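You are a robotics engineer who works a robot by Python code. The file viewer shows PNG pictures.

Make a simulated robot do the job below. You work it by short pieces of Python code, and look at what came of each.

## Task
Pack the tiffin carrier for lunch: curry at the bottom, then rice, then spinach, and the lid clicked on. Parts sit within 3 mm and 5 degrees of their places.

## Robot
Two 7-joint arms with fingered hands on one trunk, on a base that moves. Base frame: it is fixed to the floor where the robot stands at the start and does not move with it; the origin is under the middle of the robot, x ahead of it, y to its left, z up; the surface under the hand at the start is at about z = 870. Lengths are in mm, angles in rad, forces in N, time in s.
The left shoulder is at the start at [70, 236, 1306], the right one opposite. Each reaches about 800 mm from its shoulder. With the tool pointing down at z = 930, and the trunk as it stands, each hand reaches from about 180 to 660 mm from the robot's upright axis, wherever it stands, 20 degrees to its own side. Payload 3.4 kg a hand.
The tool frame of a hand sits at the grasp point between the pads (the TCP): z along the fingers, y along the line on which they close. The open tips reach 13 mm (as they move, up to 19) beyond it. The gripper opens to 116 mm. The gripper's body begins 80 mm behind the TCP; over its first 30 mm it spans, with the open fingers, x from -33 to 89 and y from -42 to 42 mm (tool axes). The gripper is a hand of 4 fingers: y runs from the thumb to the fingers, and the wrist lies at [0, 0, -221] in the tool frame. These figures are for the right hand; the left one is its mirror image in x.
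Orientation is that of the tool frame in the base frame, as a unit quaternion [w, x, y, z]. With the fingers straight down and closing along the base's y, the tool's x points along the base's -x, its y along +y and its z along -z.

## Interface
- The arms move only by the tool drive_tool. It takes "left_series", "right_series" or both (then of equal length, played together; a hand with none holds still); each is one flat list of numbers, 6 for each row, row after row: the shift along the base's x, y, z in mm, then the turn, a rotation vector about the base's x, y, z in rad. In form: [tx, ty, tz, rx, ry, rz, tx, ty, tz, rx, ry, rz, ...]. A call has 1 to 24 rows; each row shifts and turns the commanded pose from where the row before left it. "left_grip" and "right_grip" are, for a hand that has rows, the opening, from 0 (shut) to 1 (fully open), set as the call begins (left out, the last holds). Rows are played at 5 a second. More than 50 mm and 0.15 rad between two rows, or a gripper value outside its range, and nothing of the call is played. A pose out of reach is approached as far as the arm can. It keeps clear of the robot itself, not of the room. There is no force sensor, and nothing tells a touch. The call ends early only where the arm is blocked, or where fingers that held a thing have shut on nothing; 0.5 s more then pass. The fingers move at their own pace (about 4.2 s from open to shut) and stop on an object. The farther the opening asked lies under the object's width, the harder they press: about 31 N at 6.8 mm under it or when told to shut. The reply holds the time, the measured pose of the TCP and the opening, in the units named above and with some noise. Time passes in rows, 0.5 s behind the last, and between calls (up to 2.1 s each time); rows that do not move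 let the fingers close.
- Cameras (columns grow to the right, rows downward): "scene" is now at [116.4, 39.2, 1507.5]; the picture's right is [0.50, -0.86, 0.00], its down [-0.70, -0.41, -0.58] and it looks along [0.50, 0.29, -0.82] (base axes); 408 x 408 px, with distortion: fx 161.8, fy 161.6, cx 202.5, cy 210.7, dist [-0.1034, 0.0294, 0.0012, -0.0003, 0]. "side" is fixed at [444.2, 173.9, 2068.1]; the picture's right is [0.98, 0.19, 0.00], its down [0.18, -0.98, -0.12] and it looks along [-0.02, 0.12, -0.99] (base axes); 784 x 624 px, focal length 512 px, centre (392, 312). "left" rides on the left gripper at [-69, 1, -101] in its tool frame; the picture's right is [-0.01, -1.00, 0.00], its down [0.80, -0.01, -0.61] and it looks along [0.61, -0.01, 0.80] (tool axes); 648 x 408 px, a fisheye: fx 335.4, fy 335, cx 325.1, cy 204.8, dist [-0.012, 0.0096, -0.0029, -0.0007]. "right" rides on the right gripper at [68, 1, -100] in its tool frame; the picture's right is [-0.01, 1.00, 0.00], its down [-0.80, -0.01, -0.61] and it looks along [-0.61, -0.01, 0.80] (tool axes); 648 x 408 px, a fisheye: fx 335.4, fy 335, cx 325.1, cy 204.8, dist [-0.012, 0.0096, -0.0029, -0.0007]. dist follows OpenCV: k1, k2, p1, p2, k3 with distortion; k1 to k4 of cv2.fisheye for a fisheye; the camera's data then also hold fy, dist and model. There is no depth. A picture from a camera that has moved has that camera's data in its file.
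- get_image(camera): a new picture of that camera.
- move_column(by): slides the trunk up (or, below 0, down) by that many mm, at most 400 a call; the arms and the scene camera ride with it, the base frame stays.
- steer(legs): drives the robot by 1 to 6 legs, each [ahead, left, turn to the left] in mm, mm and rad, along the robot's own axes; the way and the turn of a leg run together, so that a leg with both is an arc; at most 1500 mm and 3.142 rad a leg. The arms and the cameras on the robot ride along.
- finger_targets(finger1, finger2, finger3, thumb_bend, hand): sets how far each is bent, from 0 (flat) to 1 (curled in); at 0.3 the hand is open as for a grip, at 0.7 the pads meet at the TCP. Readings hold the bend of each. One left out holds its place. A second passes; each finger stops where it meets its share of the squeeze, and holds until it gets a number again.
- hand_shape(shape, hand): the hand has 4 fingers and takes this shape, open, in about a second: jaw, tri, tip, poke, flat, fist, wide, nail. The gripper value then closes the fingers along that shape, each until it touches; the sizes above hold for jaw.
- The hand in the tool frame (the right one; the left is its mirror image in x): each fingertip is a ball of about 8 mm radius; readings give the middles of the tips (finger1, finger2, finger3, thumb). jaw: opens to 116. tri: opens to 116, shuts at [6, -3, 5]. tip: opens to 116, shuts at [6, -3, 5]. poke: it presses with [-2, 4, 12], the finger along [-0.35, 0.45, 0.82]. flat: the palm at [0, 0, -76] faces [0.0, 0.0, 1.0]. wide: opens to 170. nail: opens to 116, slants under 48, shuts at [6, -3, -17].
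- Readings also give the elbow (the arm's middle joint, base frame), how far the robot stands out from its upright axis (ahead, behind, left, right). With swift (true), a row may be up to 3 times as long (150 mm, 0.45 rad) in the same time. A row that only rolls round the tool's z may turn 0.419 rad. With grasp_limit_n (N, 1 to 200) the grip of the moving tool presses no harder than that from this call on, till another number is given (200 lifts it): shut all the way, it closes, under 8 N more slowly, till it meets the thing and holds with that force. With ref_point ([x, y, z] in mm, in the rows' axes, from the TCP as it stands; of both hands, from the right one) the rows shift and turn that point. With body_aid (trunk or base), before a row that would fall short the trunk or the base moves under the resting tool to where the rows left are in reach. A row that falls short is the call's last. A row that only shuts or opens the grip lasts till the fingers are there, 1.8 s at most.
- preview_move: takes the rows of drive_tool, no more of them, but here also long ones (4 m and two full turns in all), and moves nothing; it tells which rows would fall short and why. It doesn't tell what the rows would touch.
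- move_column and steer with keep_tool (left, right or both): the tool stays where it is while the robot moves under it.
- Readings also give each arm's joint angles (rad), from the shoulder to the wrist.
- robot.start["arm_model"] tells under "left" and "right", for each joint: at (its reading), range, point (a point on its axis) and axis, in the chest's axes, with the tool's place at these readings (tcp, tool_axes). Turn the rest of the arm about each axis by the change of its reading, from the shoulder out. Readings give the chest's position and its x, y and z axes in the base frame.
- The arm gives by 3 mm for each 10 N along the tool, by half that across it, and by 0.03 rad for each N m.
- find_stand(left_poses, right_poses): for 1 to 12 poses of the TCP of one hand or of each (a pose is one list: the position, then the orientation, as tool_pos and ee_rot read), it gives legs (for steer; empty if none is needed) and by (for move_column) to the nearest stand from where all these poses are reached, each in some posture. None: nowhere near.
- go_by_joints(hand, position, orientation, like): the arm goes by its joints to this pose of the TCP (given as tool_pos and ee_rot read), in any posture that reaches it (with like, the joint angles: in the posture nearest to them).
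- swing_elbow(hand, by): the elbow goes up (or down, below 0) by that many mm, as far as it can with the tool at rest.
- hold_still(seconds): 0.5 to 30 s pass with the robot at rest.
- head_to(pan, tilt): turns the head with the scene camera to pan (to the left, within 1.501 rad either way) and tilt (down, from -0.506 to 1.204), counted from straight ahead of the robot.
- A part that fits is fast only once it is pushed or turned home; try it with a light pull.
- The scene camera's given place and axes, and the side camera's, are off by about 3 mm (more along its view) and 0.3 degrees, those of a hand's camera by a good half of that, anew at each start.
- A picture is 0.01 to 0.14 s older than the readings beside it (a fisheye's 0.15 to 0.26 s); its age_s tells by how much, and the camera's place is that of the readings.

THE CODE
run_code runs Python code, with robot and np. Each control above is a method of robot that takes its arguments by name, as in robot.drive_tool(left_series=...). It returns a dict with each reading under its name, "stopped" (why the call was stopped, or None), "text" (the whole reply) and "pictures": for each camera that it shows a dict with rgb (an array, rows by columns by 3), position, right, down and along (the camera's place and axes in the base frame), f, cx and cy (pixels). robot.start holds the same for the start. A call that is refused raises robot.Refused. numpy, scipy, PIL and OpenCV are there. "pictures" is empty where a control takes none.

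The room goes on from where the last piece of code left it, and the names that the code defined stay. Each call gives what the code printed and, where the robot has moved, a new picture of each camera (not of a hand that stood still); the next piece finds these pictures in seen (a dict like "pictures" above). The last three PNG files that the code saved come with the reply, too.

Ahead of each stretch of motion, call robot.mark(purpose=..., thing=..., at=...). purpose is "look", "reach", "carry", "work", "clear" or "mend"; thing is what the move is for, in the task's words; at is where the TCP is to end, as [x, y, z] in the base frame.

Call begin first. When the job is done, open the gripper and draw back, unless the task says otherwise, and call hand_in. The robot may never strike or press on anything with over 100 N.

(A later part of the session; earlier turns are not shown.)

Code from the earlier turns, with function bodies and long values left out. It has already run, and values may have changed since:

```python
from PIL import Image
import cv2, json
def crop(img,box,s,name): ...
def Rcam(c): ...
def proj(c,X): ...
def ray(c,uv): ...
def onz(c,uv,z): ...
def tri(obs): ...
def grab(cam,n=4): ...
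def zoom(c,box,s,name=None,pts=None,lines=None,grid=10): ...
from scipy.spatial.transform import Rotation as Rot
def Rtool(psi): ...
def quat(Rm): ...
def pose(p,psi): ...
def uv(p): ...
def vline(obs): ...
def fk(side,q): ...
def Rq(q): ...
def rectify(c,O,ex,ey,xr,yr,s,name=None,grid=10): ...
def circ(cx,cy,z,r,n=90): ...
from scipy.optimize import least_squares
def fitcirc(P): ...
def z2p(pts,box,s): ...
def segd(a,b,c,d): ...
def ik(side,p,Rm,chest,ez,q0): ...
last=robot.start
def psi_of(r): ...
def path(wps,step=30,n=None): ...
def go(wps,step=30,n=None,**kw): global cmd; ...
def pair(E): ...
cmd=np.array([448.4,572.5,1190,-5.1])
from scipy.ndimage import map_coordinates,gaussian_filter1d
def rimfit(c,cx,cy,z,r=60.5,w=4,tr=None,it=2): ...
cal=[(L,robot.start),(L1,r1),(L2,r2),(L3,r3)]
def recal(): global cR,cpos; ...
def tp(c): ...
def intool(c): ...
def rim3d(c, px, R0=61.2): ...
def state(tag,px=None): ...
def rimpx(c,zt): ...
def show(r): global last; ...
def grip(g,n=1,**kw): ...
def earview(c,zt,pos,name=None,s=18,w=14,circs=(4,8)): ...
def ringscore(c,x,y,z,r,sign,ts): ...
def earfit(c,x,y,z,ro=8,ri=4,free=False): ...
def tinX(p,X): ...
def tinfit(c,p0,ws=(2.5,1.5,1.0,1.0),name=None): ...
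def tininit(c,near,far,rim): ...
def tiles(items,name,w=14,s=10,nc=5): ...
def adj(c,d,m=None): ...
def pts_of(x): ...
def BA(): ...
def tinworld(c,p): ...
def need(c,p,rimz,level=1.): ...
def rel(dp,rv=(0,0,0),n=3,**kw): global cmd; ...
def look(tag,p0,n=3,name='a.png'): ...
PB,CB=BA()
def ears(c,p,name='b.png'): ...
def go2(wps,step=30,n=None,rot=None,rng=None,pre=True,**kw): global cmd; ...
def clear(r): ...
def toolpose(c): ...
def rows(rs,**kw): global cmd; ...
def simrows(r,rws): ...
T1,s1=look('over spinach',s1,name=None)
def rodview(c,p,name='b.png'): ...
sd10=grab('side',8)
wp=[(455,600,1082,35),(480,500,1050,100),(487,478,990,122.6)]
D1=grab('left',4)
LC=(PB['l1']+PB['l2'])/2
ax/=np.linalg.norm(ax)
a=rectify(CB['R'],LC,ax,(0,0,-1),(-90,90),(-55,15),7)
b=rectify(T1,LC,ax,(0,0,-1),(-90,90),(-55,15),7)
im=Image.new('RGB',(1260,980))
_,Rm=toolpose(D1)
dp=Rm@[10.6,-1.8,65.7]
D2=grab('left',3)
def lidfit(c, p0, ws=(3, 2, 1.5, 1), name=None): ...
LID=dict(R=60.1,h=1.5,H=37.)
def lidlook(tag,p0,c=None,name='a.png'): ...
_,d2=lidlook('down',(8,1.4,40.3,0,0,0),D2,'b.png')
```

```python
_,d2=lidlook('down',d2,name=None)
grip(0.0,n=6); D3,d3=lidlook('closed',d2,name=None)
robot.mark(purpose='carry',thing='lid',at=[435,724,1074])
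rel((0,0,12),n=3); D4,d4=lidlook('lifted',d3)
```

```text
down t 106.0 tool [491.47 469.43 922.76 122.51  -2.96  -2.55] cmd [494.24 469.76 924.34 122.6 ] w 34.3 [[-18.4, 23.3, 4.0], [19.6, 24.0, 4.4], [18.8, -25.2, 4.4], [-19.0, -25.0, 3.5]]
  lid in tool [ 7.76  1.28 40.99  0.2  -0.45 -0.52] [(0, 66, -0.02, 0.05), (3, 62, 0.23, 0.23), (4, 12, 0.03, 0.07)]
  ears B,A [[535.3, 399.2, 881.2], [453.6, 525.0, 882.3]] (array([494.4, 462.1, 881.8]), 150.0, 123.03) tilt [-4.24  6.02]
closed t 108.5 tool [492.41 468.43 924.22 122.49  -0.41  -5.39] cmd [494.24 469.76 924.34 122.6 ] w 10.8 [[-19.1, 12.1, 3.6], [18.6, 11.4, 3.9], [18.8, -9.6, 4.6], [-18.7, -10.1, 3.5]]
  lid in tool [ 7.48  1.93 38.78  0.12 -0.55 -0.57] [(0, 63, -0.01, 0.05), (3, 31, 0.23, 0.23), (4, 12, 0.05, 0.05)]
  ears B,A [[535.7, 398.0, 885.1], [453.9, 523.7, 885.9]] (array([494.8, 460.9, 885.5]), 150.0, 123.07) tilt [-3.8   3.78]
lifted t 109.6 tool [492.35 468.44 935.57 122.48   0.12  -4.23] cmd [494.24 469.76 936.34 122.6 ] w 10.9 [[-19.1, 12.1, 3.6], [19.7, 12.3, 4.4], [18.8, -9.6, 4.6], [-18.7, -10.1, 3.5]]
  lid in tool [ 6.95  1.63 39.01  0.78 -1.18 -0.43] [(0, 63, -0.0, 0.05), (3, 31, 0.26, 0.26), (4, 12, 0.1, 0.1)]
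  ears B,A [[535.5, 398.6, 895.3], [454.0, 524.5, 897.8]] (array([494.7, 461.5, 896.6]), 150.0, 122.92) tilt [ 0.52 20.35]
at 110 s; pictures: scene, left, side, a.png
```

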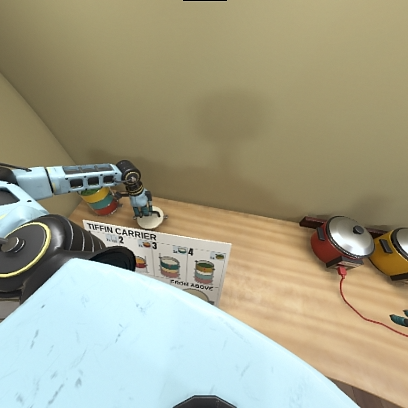

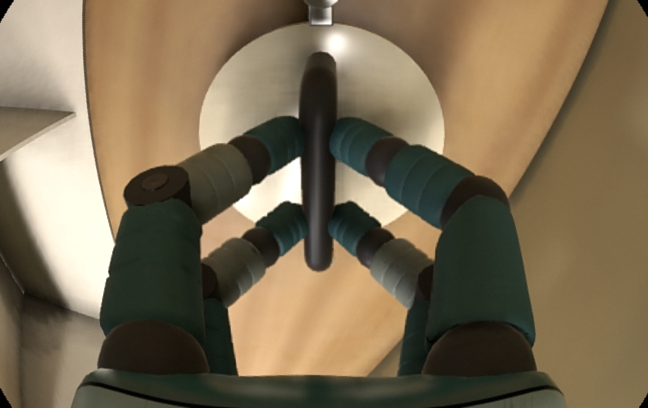

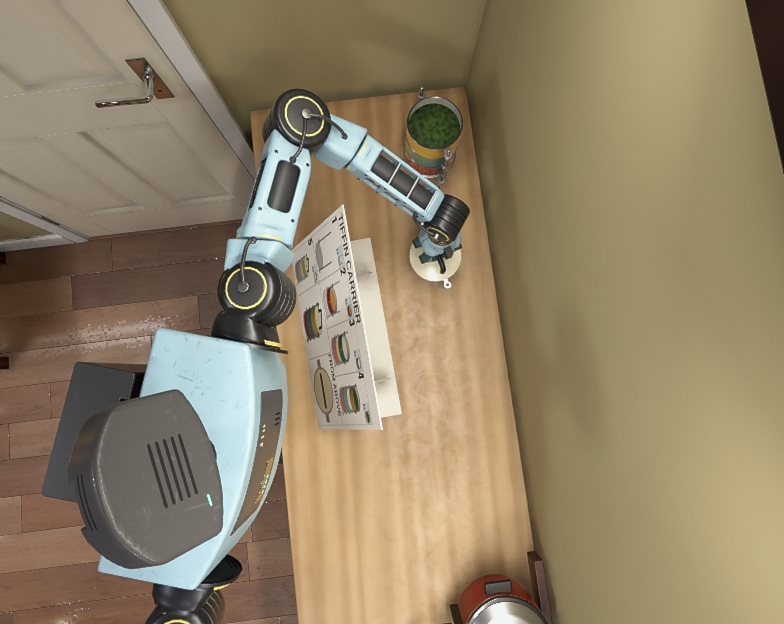

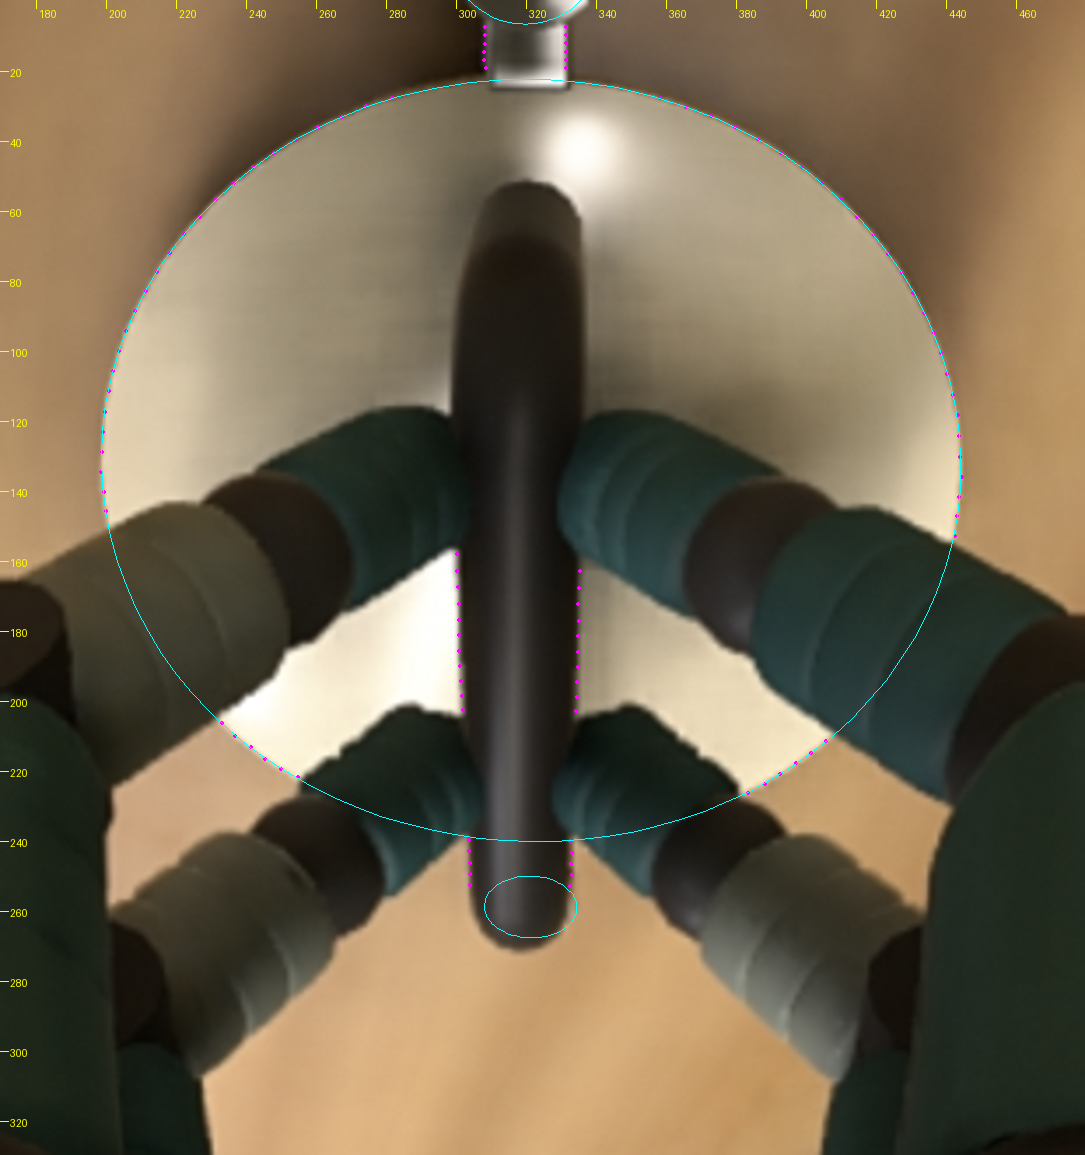

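```python
o,_=tinworld(D4,d4); end=cmd+np.r_[np.array([437.8,716,1058])-o,0]; end[0]-=1; print(end)
go2([cmd+[-3,12,70,0],(480,535,1095,122.6),(455,630,1112,122.6),end+[3,-13,10,0],end],step=22); print(clear(last))
D5,d5=lidlook('above',d4); s=grab('side',10); s5_=s
im=Image.new('RGB',(1440,800)); im.paste(zoom(sd10,(430,128,466,168),20,pts=[(448.8,149.8)],grid=5),(0,0)); im.paste(zoom(s,(430,128,466,168),20,pts=[(448.8,149.8)],grid=5),(720,0)); im.save('b.png')
zoom(D5,(270,0,370,45),14,'c.png',grid=5)
```

```text
[ 436.33  724.23 1097.75  122.6 ]
elbow [203.0, 531.4, 1295.1] [1.782, 1.77, -1.674, 1.162, -1.646, 1.653, -0.04] [158.9, 19.2, 1305.3]
card: upper 184 fore 193
above t 113.9 tool [ 434.67  722.96 1095.75  122.47   -0.6    -5.95] cmd [ 436.33  724.23 1097.75  122.6 ] w 11.1 [[-19.1, 10.9, 4.0], [18.9, 12.1, 4.4], [18.8, -9.6, 4.6], [-18.7, -10.1, 3.5]]
  lid in tool [ 6.87  1.28 39.06  1.09 -1.1   0.6 ] [(0, 51, -0.0, 0.09), (3, 31, 0.22, 0.22), (4, 12, -0.0, 0.13)]
  ears B,A [[476.9, 652.6, 1055.6], [397.6, 779.9, 1057.8]] (array([ 437.3,  716.2, 1056.7]), 150.0, 121.89) tilt [ 5.06 20.51]
at 114 s; pictures: scene, left, side, a.png, b.png, c.png
```

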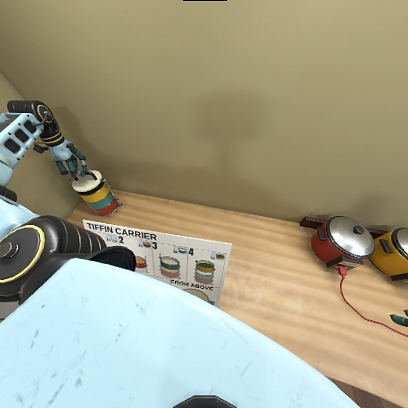

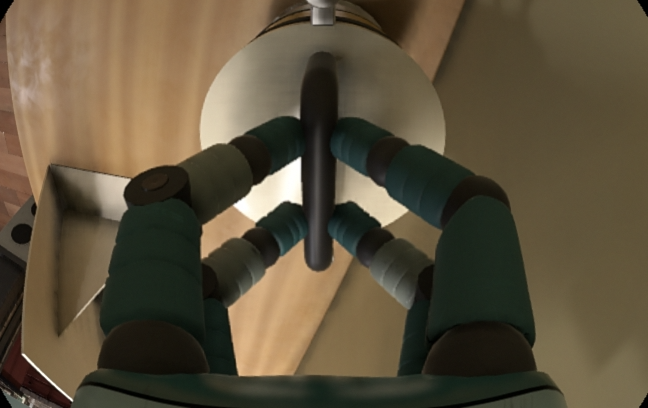

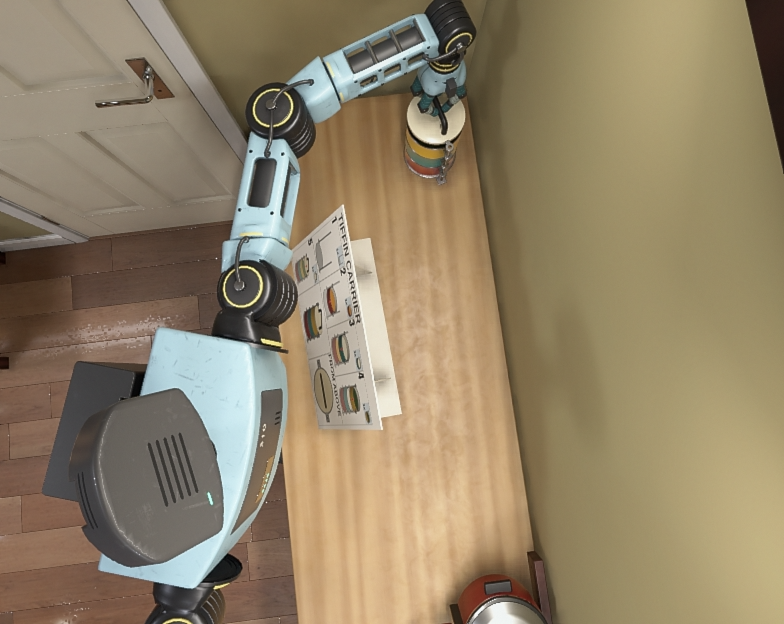

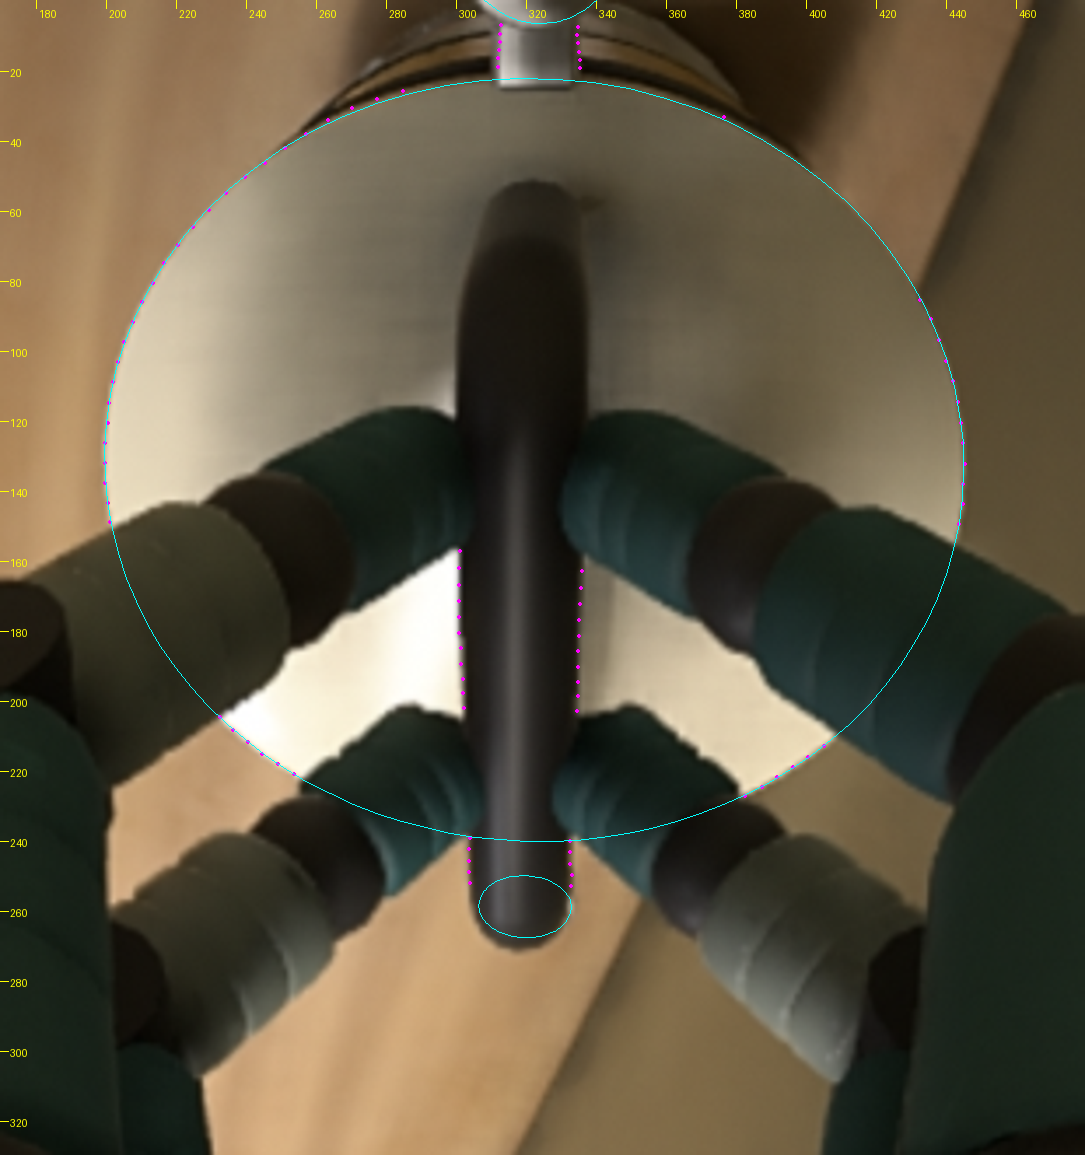

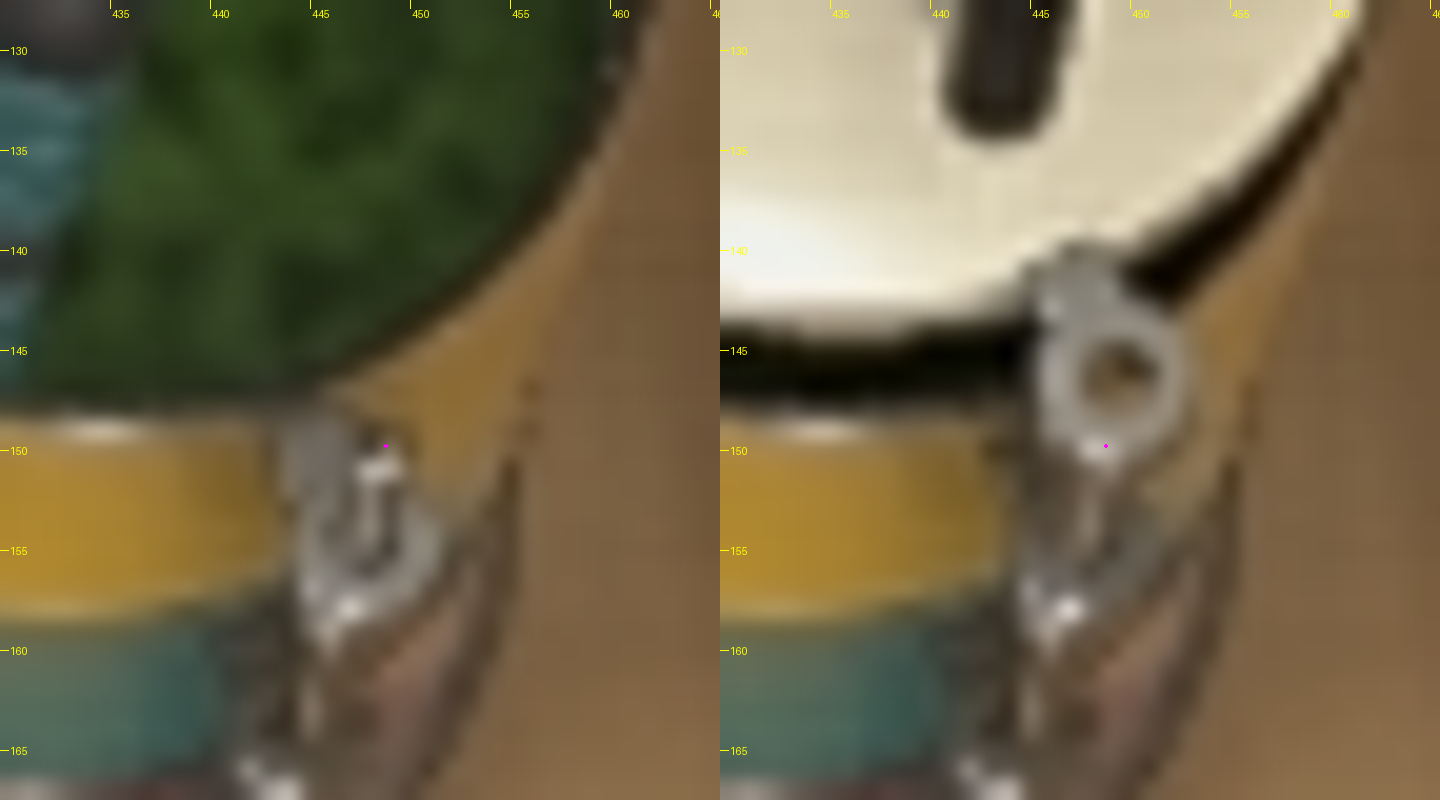

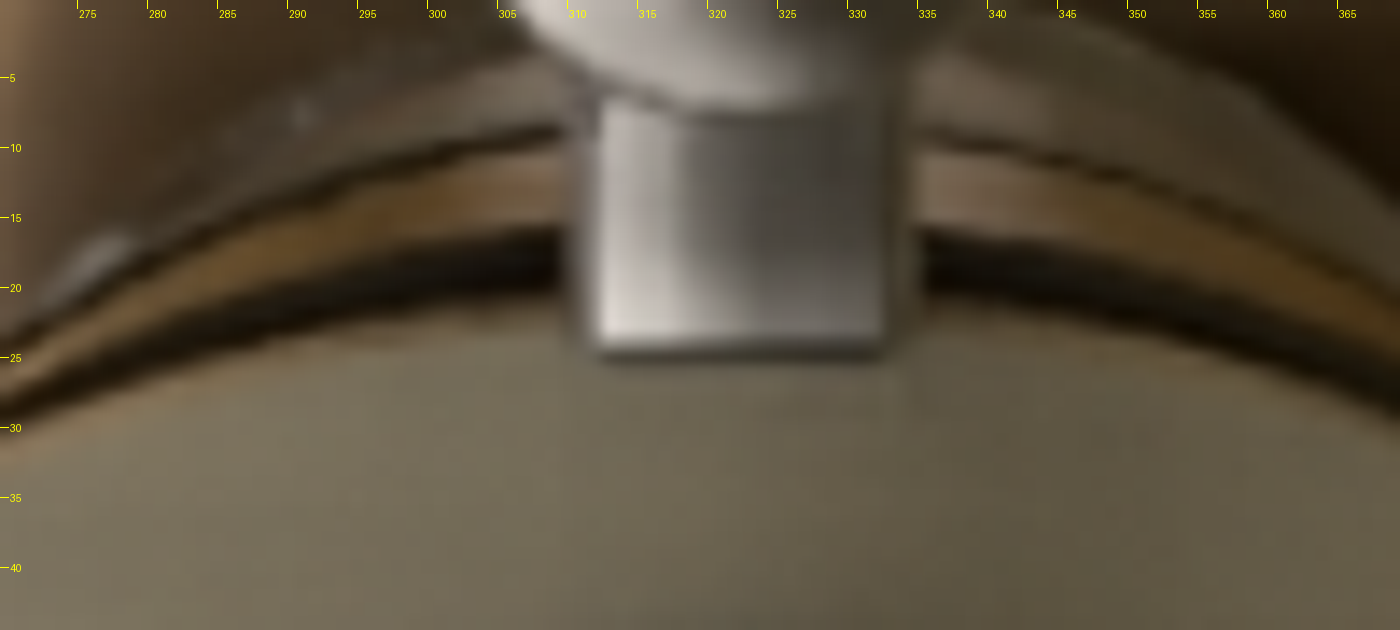

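```python
f=D5['rgb'].astype(float); pts=[]
for u in list(range(262,308,2))+list(range(337,378,2)):
    v0=15.3+(u-322)**2*0.00475; vs=np.arange(v0-2.5,v0+2.5,.05); g=gaussian_filter1d(map_coordinates(f[...,0],[vs,np.full(len(vs),u)],order=1),8,order=1,mode='nearest'); pts.append((u,vs[np.argmin(g)]))
W_=onz(D5,pts,1024.5); s_=least_squares(lambda p:np.hypot(W_[:,0]-p[0],W_[:,1]-p[1])-60.1,[438,716],loss='cauchy',f_scale=.2); print(s_.x,np.std(s_.fun),fitcirc(W_))
print('tab',onz(D5,[(322.3,23.8),(322.3,7.3)],1057))
zoom(D5,(240,0,405,55),8.5,'c.png',grid=10,pts=pts)
```

```text
[437.27 716.49] 0.1733669600302479 [437.09 716.57  59.98   0.17]
tab [[ 405.59  766.49 1057.  ]
 [ 401.8   772.35 1057.  ]]
at 114 s; pictures: c.png
```

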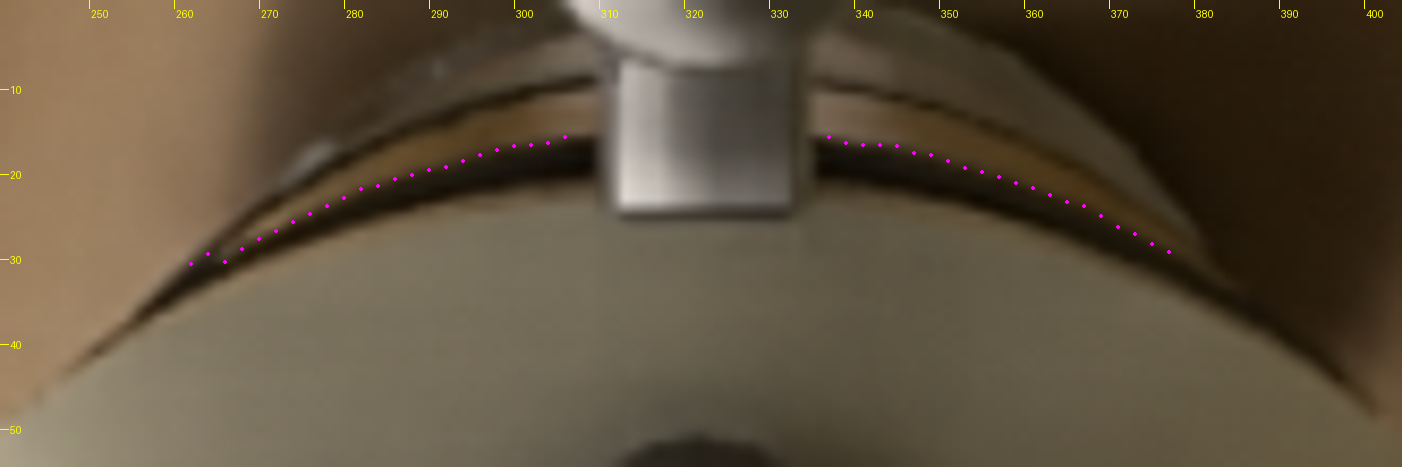

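```python
a=np.radians(.3)
rows([[.6,.4,-2.5,-.009,.005,a],[.15,.2,-5,-.005,.003,0],[0,0,-5,0,0,0],[0,0,-4,0,0,0]]); tiltsum=np.array([-.014,.008,0])
D6,d6=lidlook('thread',d5); s6_=grab('side',10)
im=Image.new('RGB',(1440,800)); im.paste(zoom(s5_,(430,128,466,168),20,pts=[(448.8,149.8)],grid=5),(0,0)); im.paste(zoom(s6_,(430,128,466,168),20,grid=5),(720,0)); im.save('b.png')
```

```text
thread t 115.2 tool [ 434.99  725.25 1079.94  122.85  -12.99  -20.41] cmd [ 437.08  724.83 1081.25  122.9 ] w 11.2 [[-19.1, 10.9, 4.0], [18.9, 12.1, 4.4], [18.8, -9.6, 4.6], [-18.7, -10.1, 3.5]]
  lid in tool [ 7.    1.26 38.91  1.15 -1.2   0.54] [(0, 56, -0.01, 0.07), (3, 30, 0.19, 0.19), (4, 11, 0.06, 0.06)]
  ears B,A [[477.3, 654.5, 1040.3], [397.1, 781.3, 1041.9]] (array([ 437.2,  717.9, 1041.1]), 150.0, 122.31) tilt [-7.47  8.03]
at 115 s; pictures: scene, left, side, a.png, b.png
```

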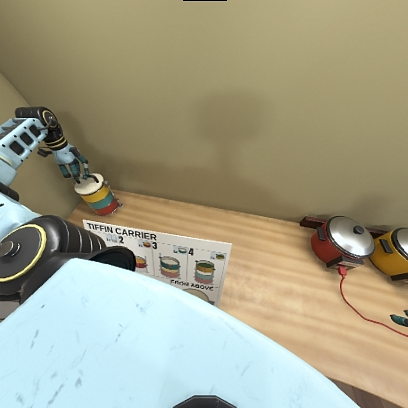

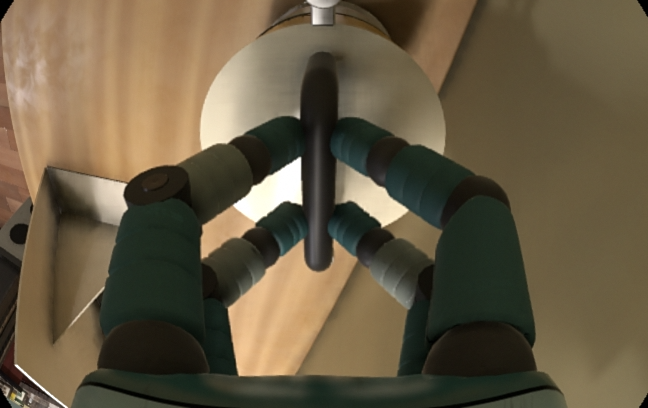

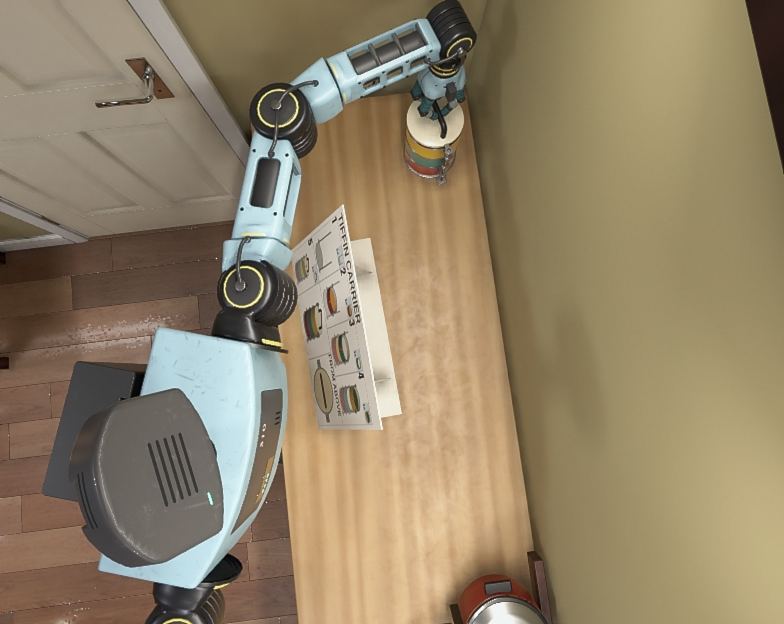

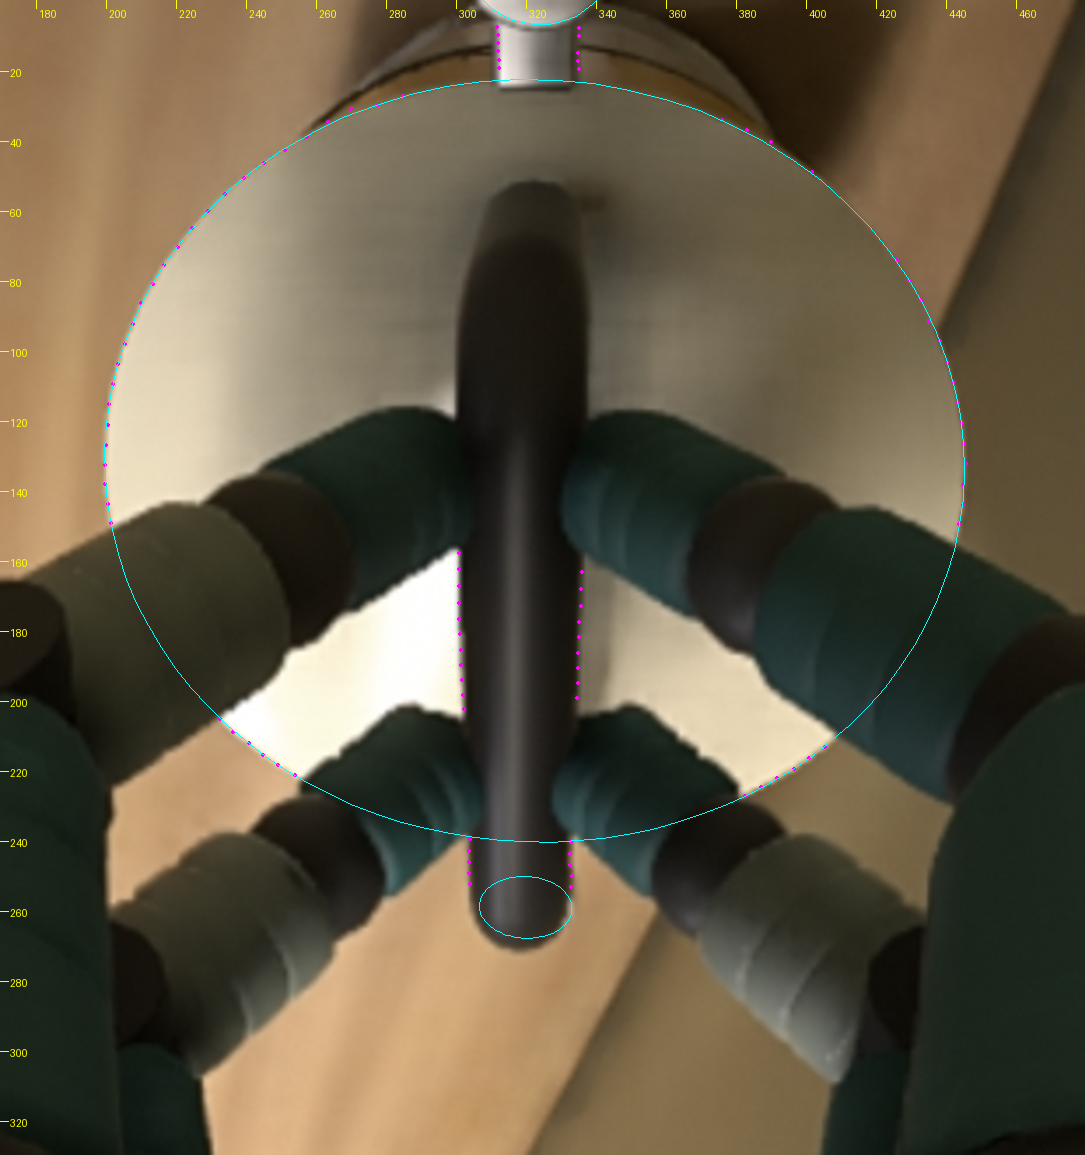

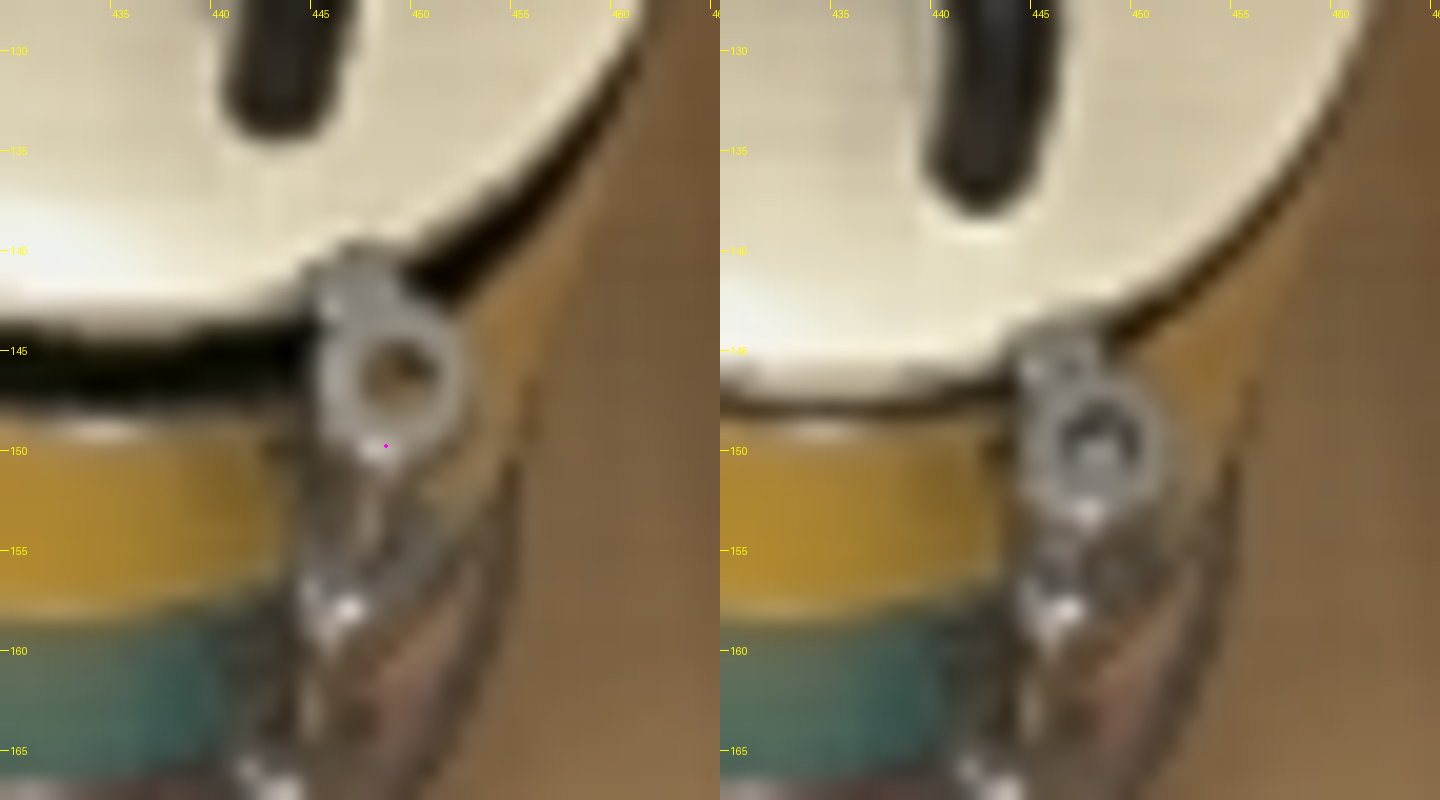

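```python
robot.mark(purpose='work',thing='lid',at=[435,725,1072])
rel((0.2,-0.2,-8.5),n=3); D7,d7=lidlook('touch',d6,name=None); print('give',tp(D7)[2]-cmd[2])
rel((0,0,-5.5),n=3); D8,d8=lidlook('press',d7); print('give',tp(D8)[2]-cmd[2]); s8b=grab('side',10)
im=Image.new('RGB',(1440,800)); im.paste(zoom(s6_,(430,128,466,168),20,grid=5),(0,0)); im.paste(zoom(s8b,(430,128,466,168),20,grid=5),(720,0)); im.save('b.png')
```

```text
touch t 116.1 tool [ 435.82  724.75 1076.21  122.89   -9.12  -22.61] cmd [ 437.28  724.63 1072.75  122.9 ] w 11.3 [[-19.1, 10.9, 4.0], [18.9, 12.1, 4.4], [18.8, -9.6, 4.6], [-19.4, -10.8, 3.2]]
  lid in tool [ 7.2   1.15 38.69  1.17 -0.75  0.86] [(0, 55, 0.01, 0.06), (3, 30, 0.19, 0.19), (4, 12, 0.12, 0.17)]
  ears B,A [[478.2, 653.6, 1037.7], [398.6, 780.8, 1037.6]] (array([ 438.4,  717.2, 1037.7]), 150.0, 122.03) tilt [ 0.97 -0.58]
give 3.4607305700008055
press t 117.1 tool [ 434.41  722.61 1073.8   122.81   -4.48  -19.55] cmd [ 437.28  724.63 1067.25  122.9 ] w 11.6 [[-19.6, 10.7, 2.8], [19.6, 11.1, 3.6], [18.8, -9.6, 4.6], [-19.4, -10.8, 3.2]]
  lid in tool [ 7.01  1.12 38.22  0.95 -0.79  0.9 ] [(0, 47, -0.04, 0.05), (3, 31, 0.23, 0.23), (4, 12, 0.11, 0.11)]
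  ears B,A [[476.7, 651.7, 1035.7], [397.5, 779.0, 1035.7]] (array([ 437.1,  715.4, 1035.7]), 150.0, 121.91) tilt [2.01 1.02]
give 6.549574058875123
at 117 s; pictures: scene, left, side, a.png, b.png
```

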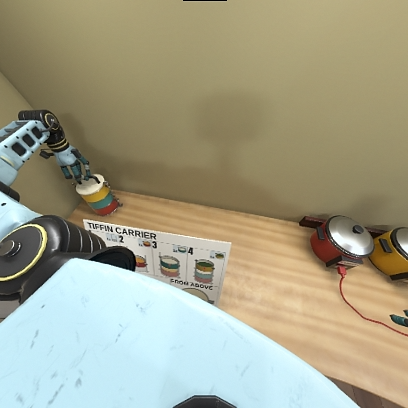

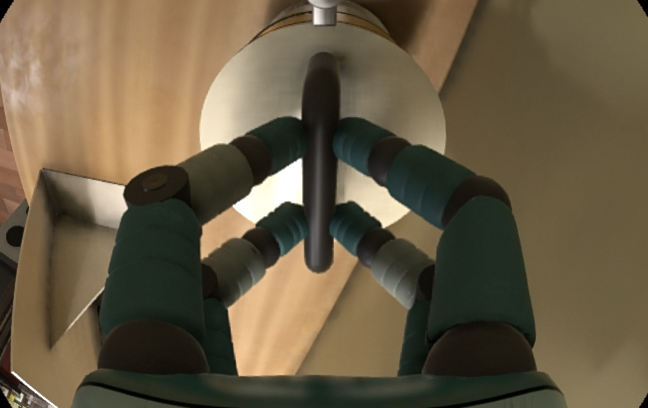

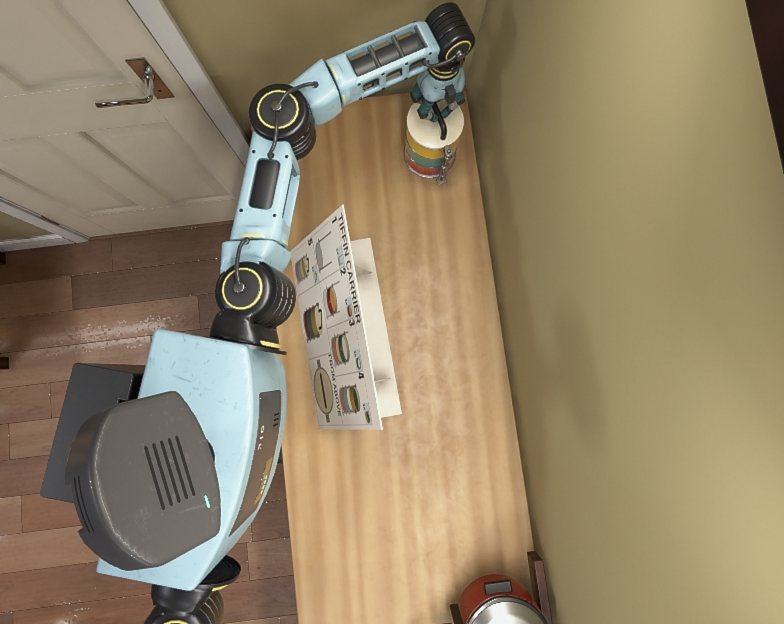

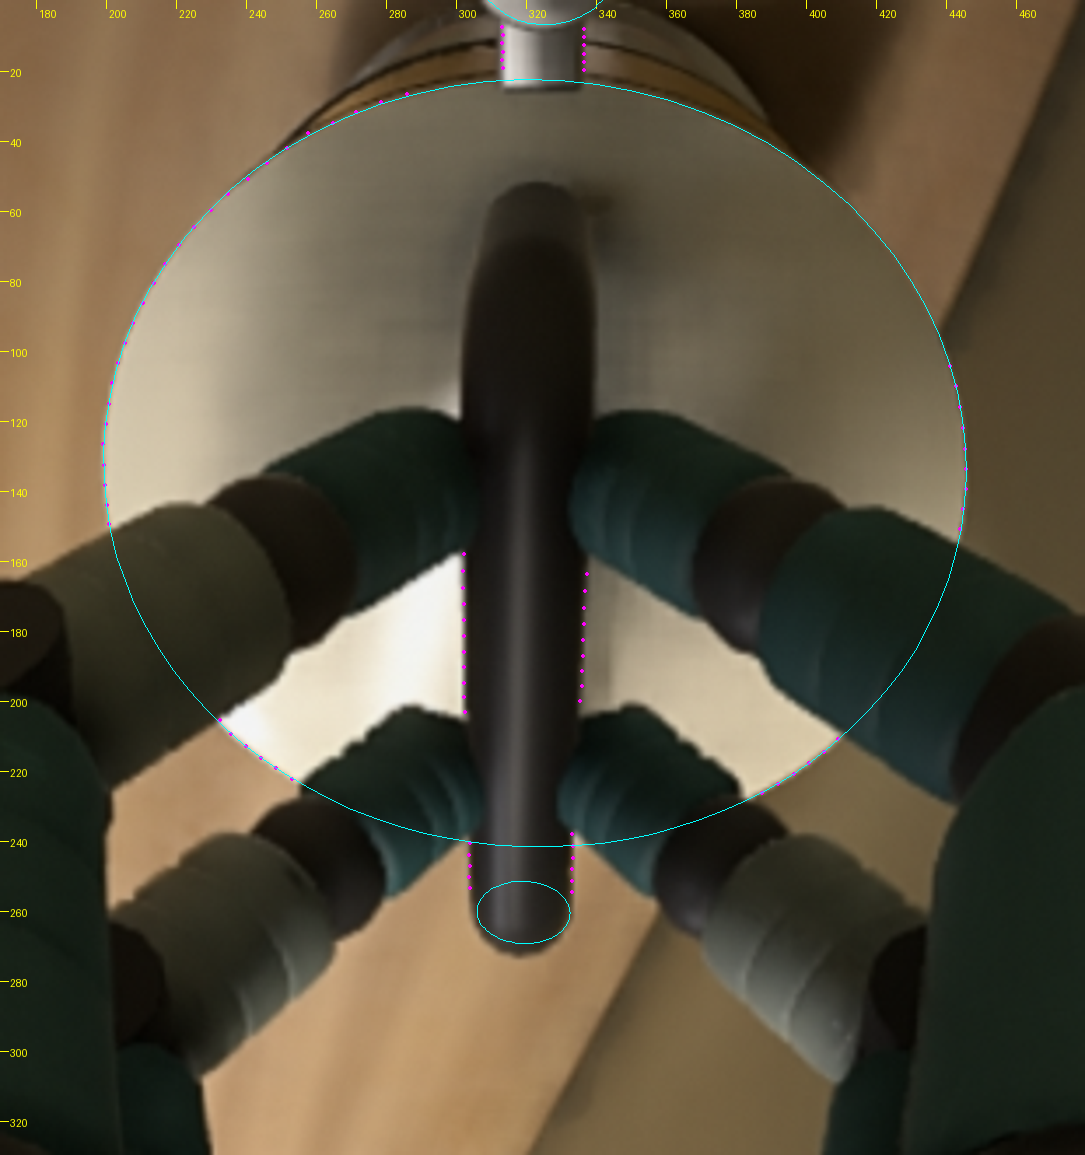

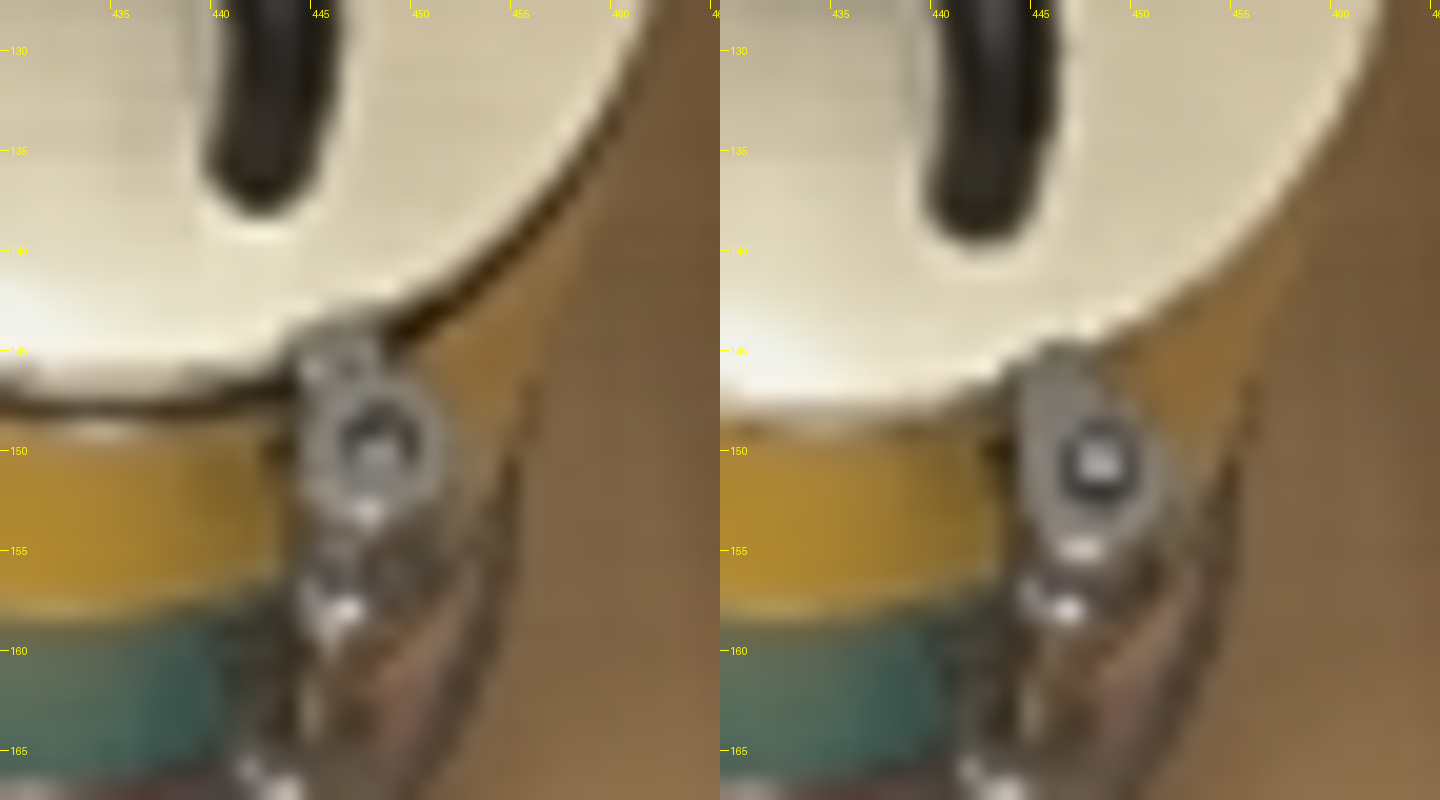

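```python
rel((0,0,-3.5),n=2); D9,d9=lidlook('press2',d8); print('give',tp(D9)[2]-cmd[2]); s9b=grab('side',10)
im=Image.new('RGB',(1440,800)); im.paste(zoom(s8b,(430,128,466,168),20,grid=5),(0,0)); im.paste(zoom(s9b,(430,128,466,168),20,grid=5),(720,0)); im.save('b.png')
im=Image.new('RGB',(1320,1200))
for i,c in enumerate([D7,D8,D9]): im.paste(zoom(c,(240,0,405,50),8),(0,i*400))
im.save('c.png')
```

```text
press2 t 117.7 tool [ 434.24  723.04 1072.93  122.85   -3.52  -19.49] cmd [ 437.28  724.63 1063.75  122.9 ] w 11.6 [[-19.6, 10.7, 2.8], [18.4, 10.5, 4.1], [18.8, -9.6, 4.6], [-19.4, -10.8, 3.2]]
  lid in tool [ 7.08  1.21 37.83  0.84 -1.02  0.93] [(0, 48, -0.01, 0.05), (3, 31, 0.19, 0.19), (4, 12, 0.05, 0.05)]
  ears B,A [[476.6, 652.0, 1035.0], [397.3, 779.4, 1035.5]] (array([ 436.9,  715.7, 1035.2]), 150.0, 121.92) tilt [-0.83  3.42]
give 9.180207707391219
at 118 s; pictures: scene, side, a.png, b.png, c.png
```

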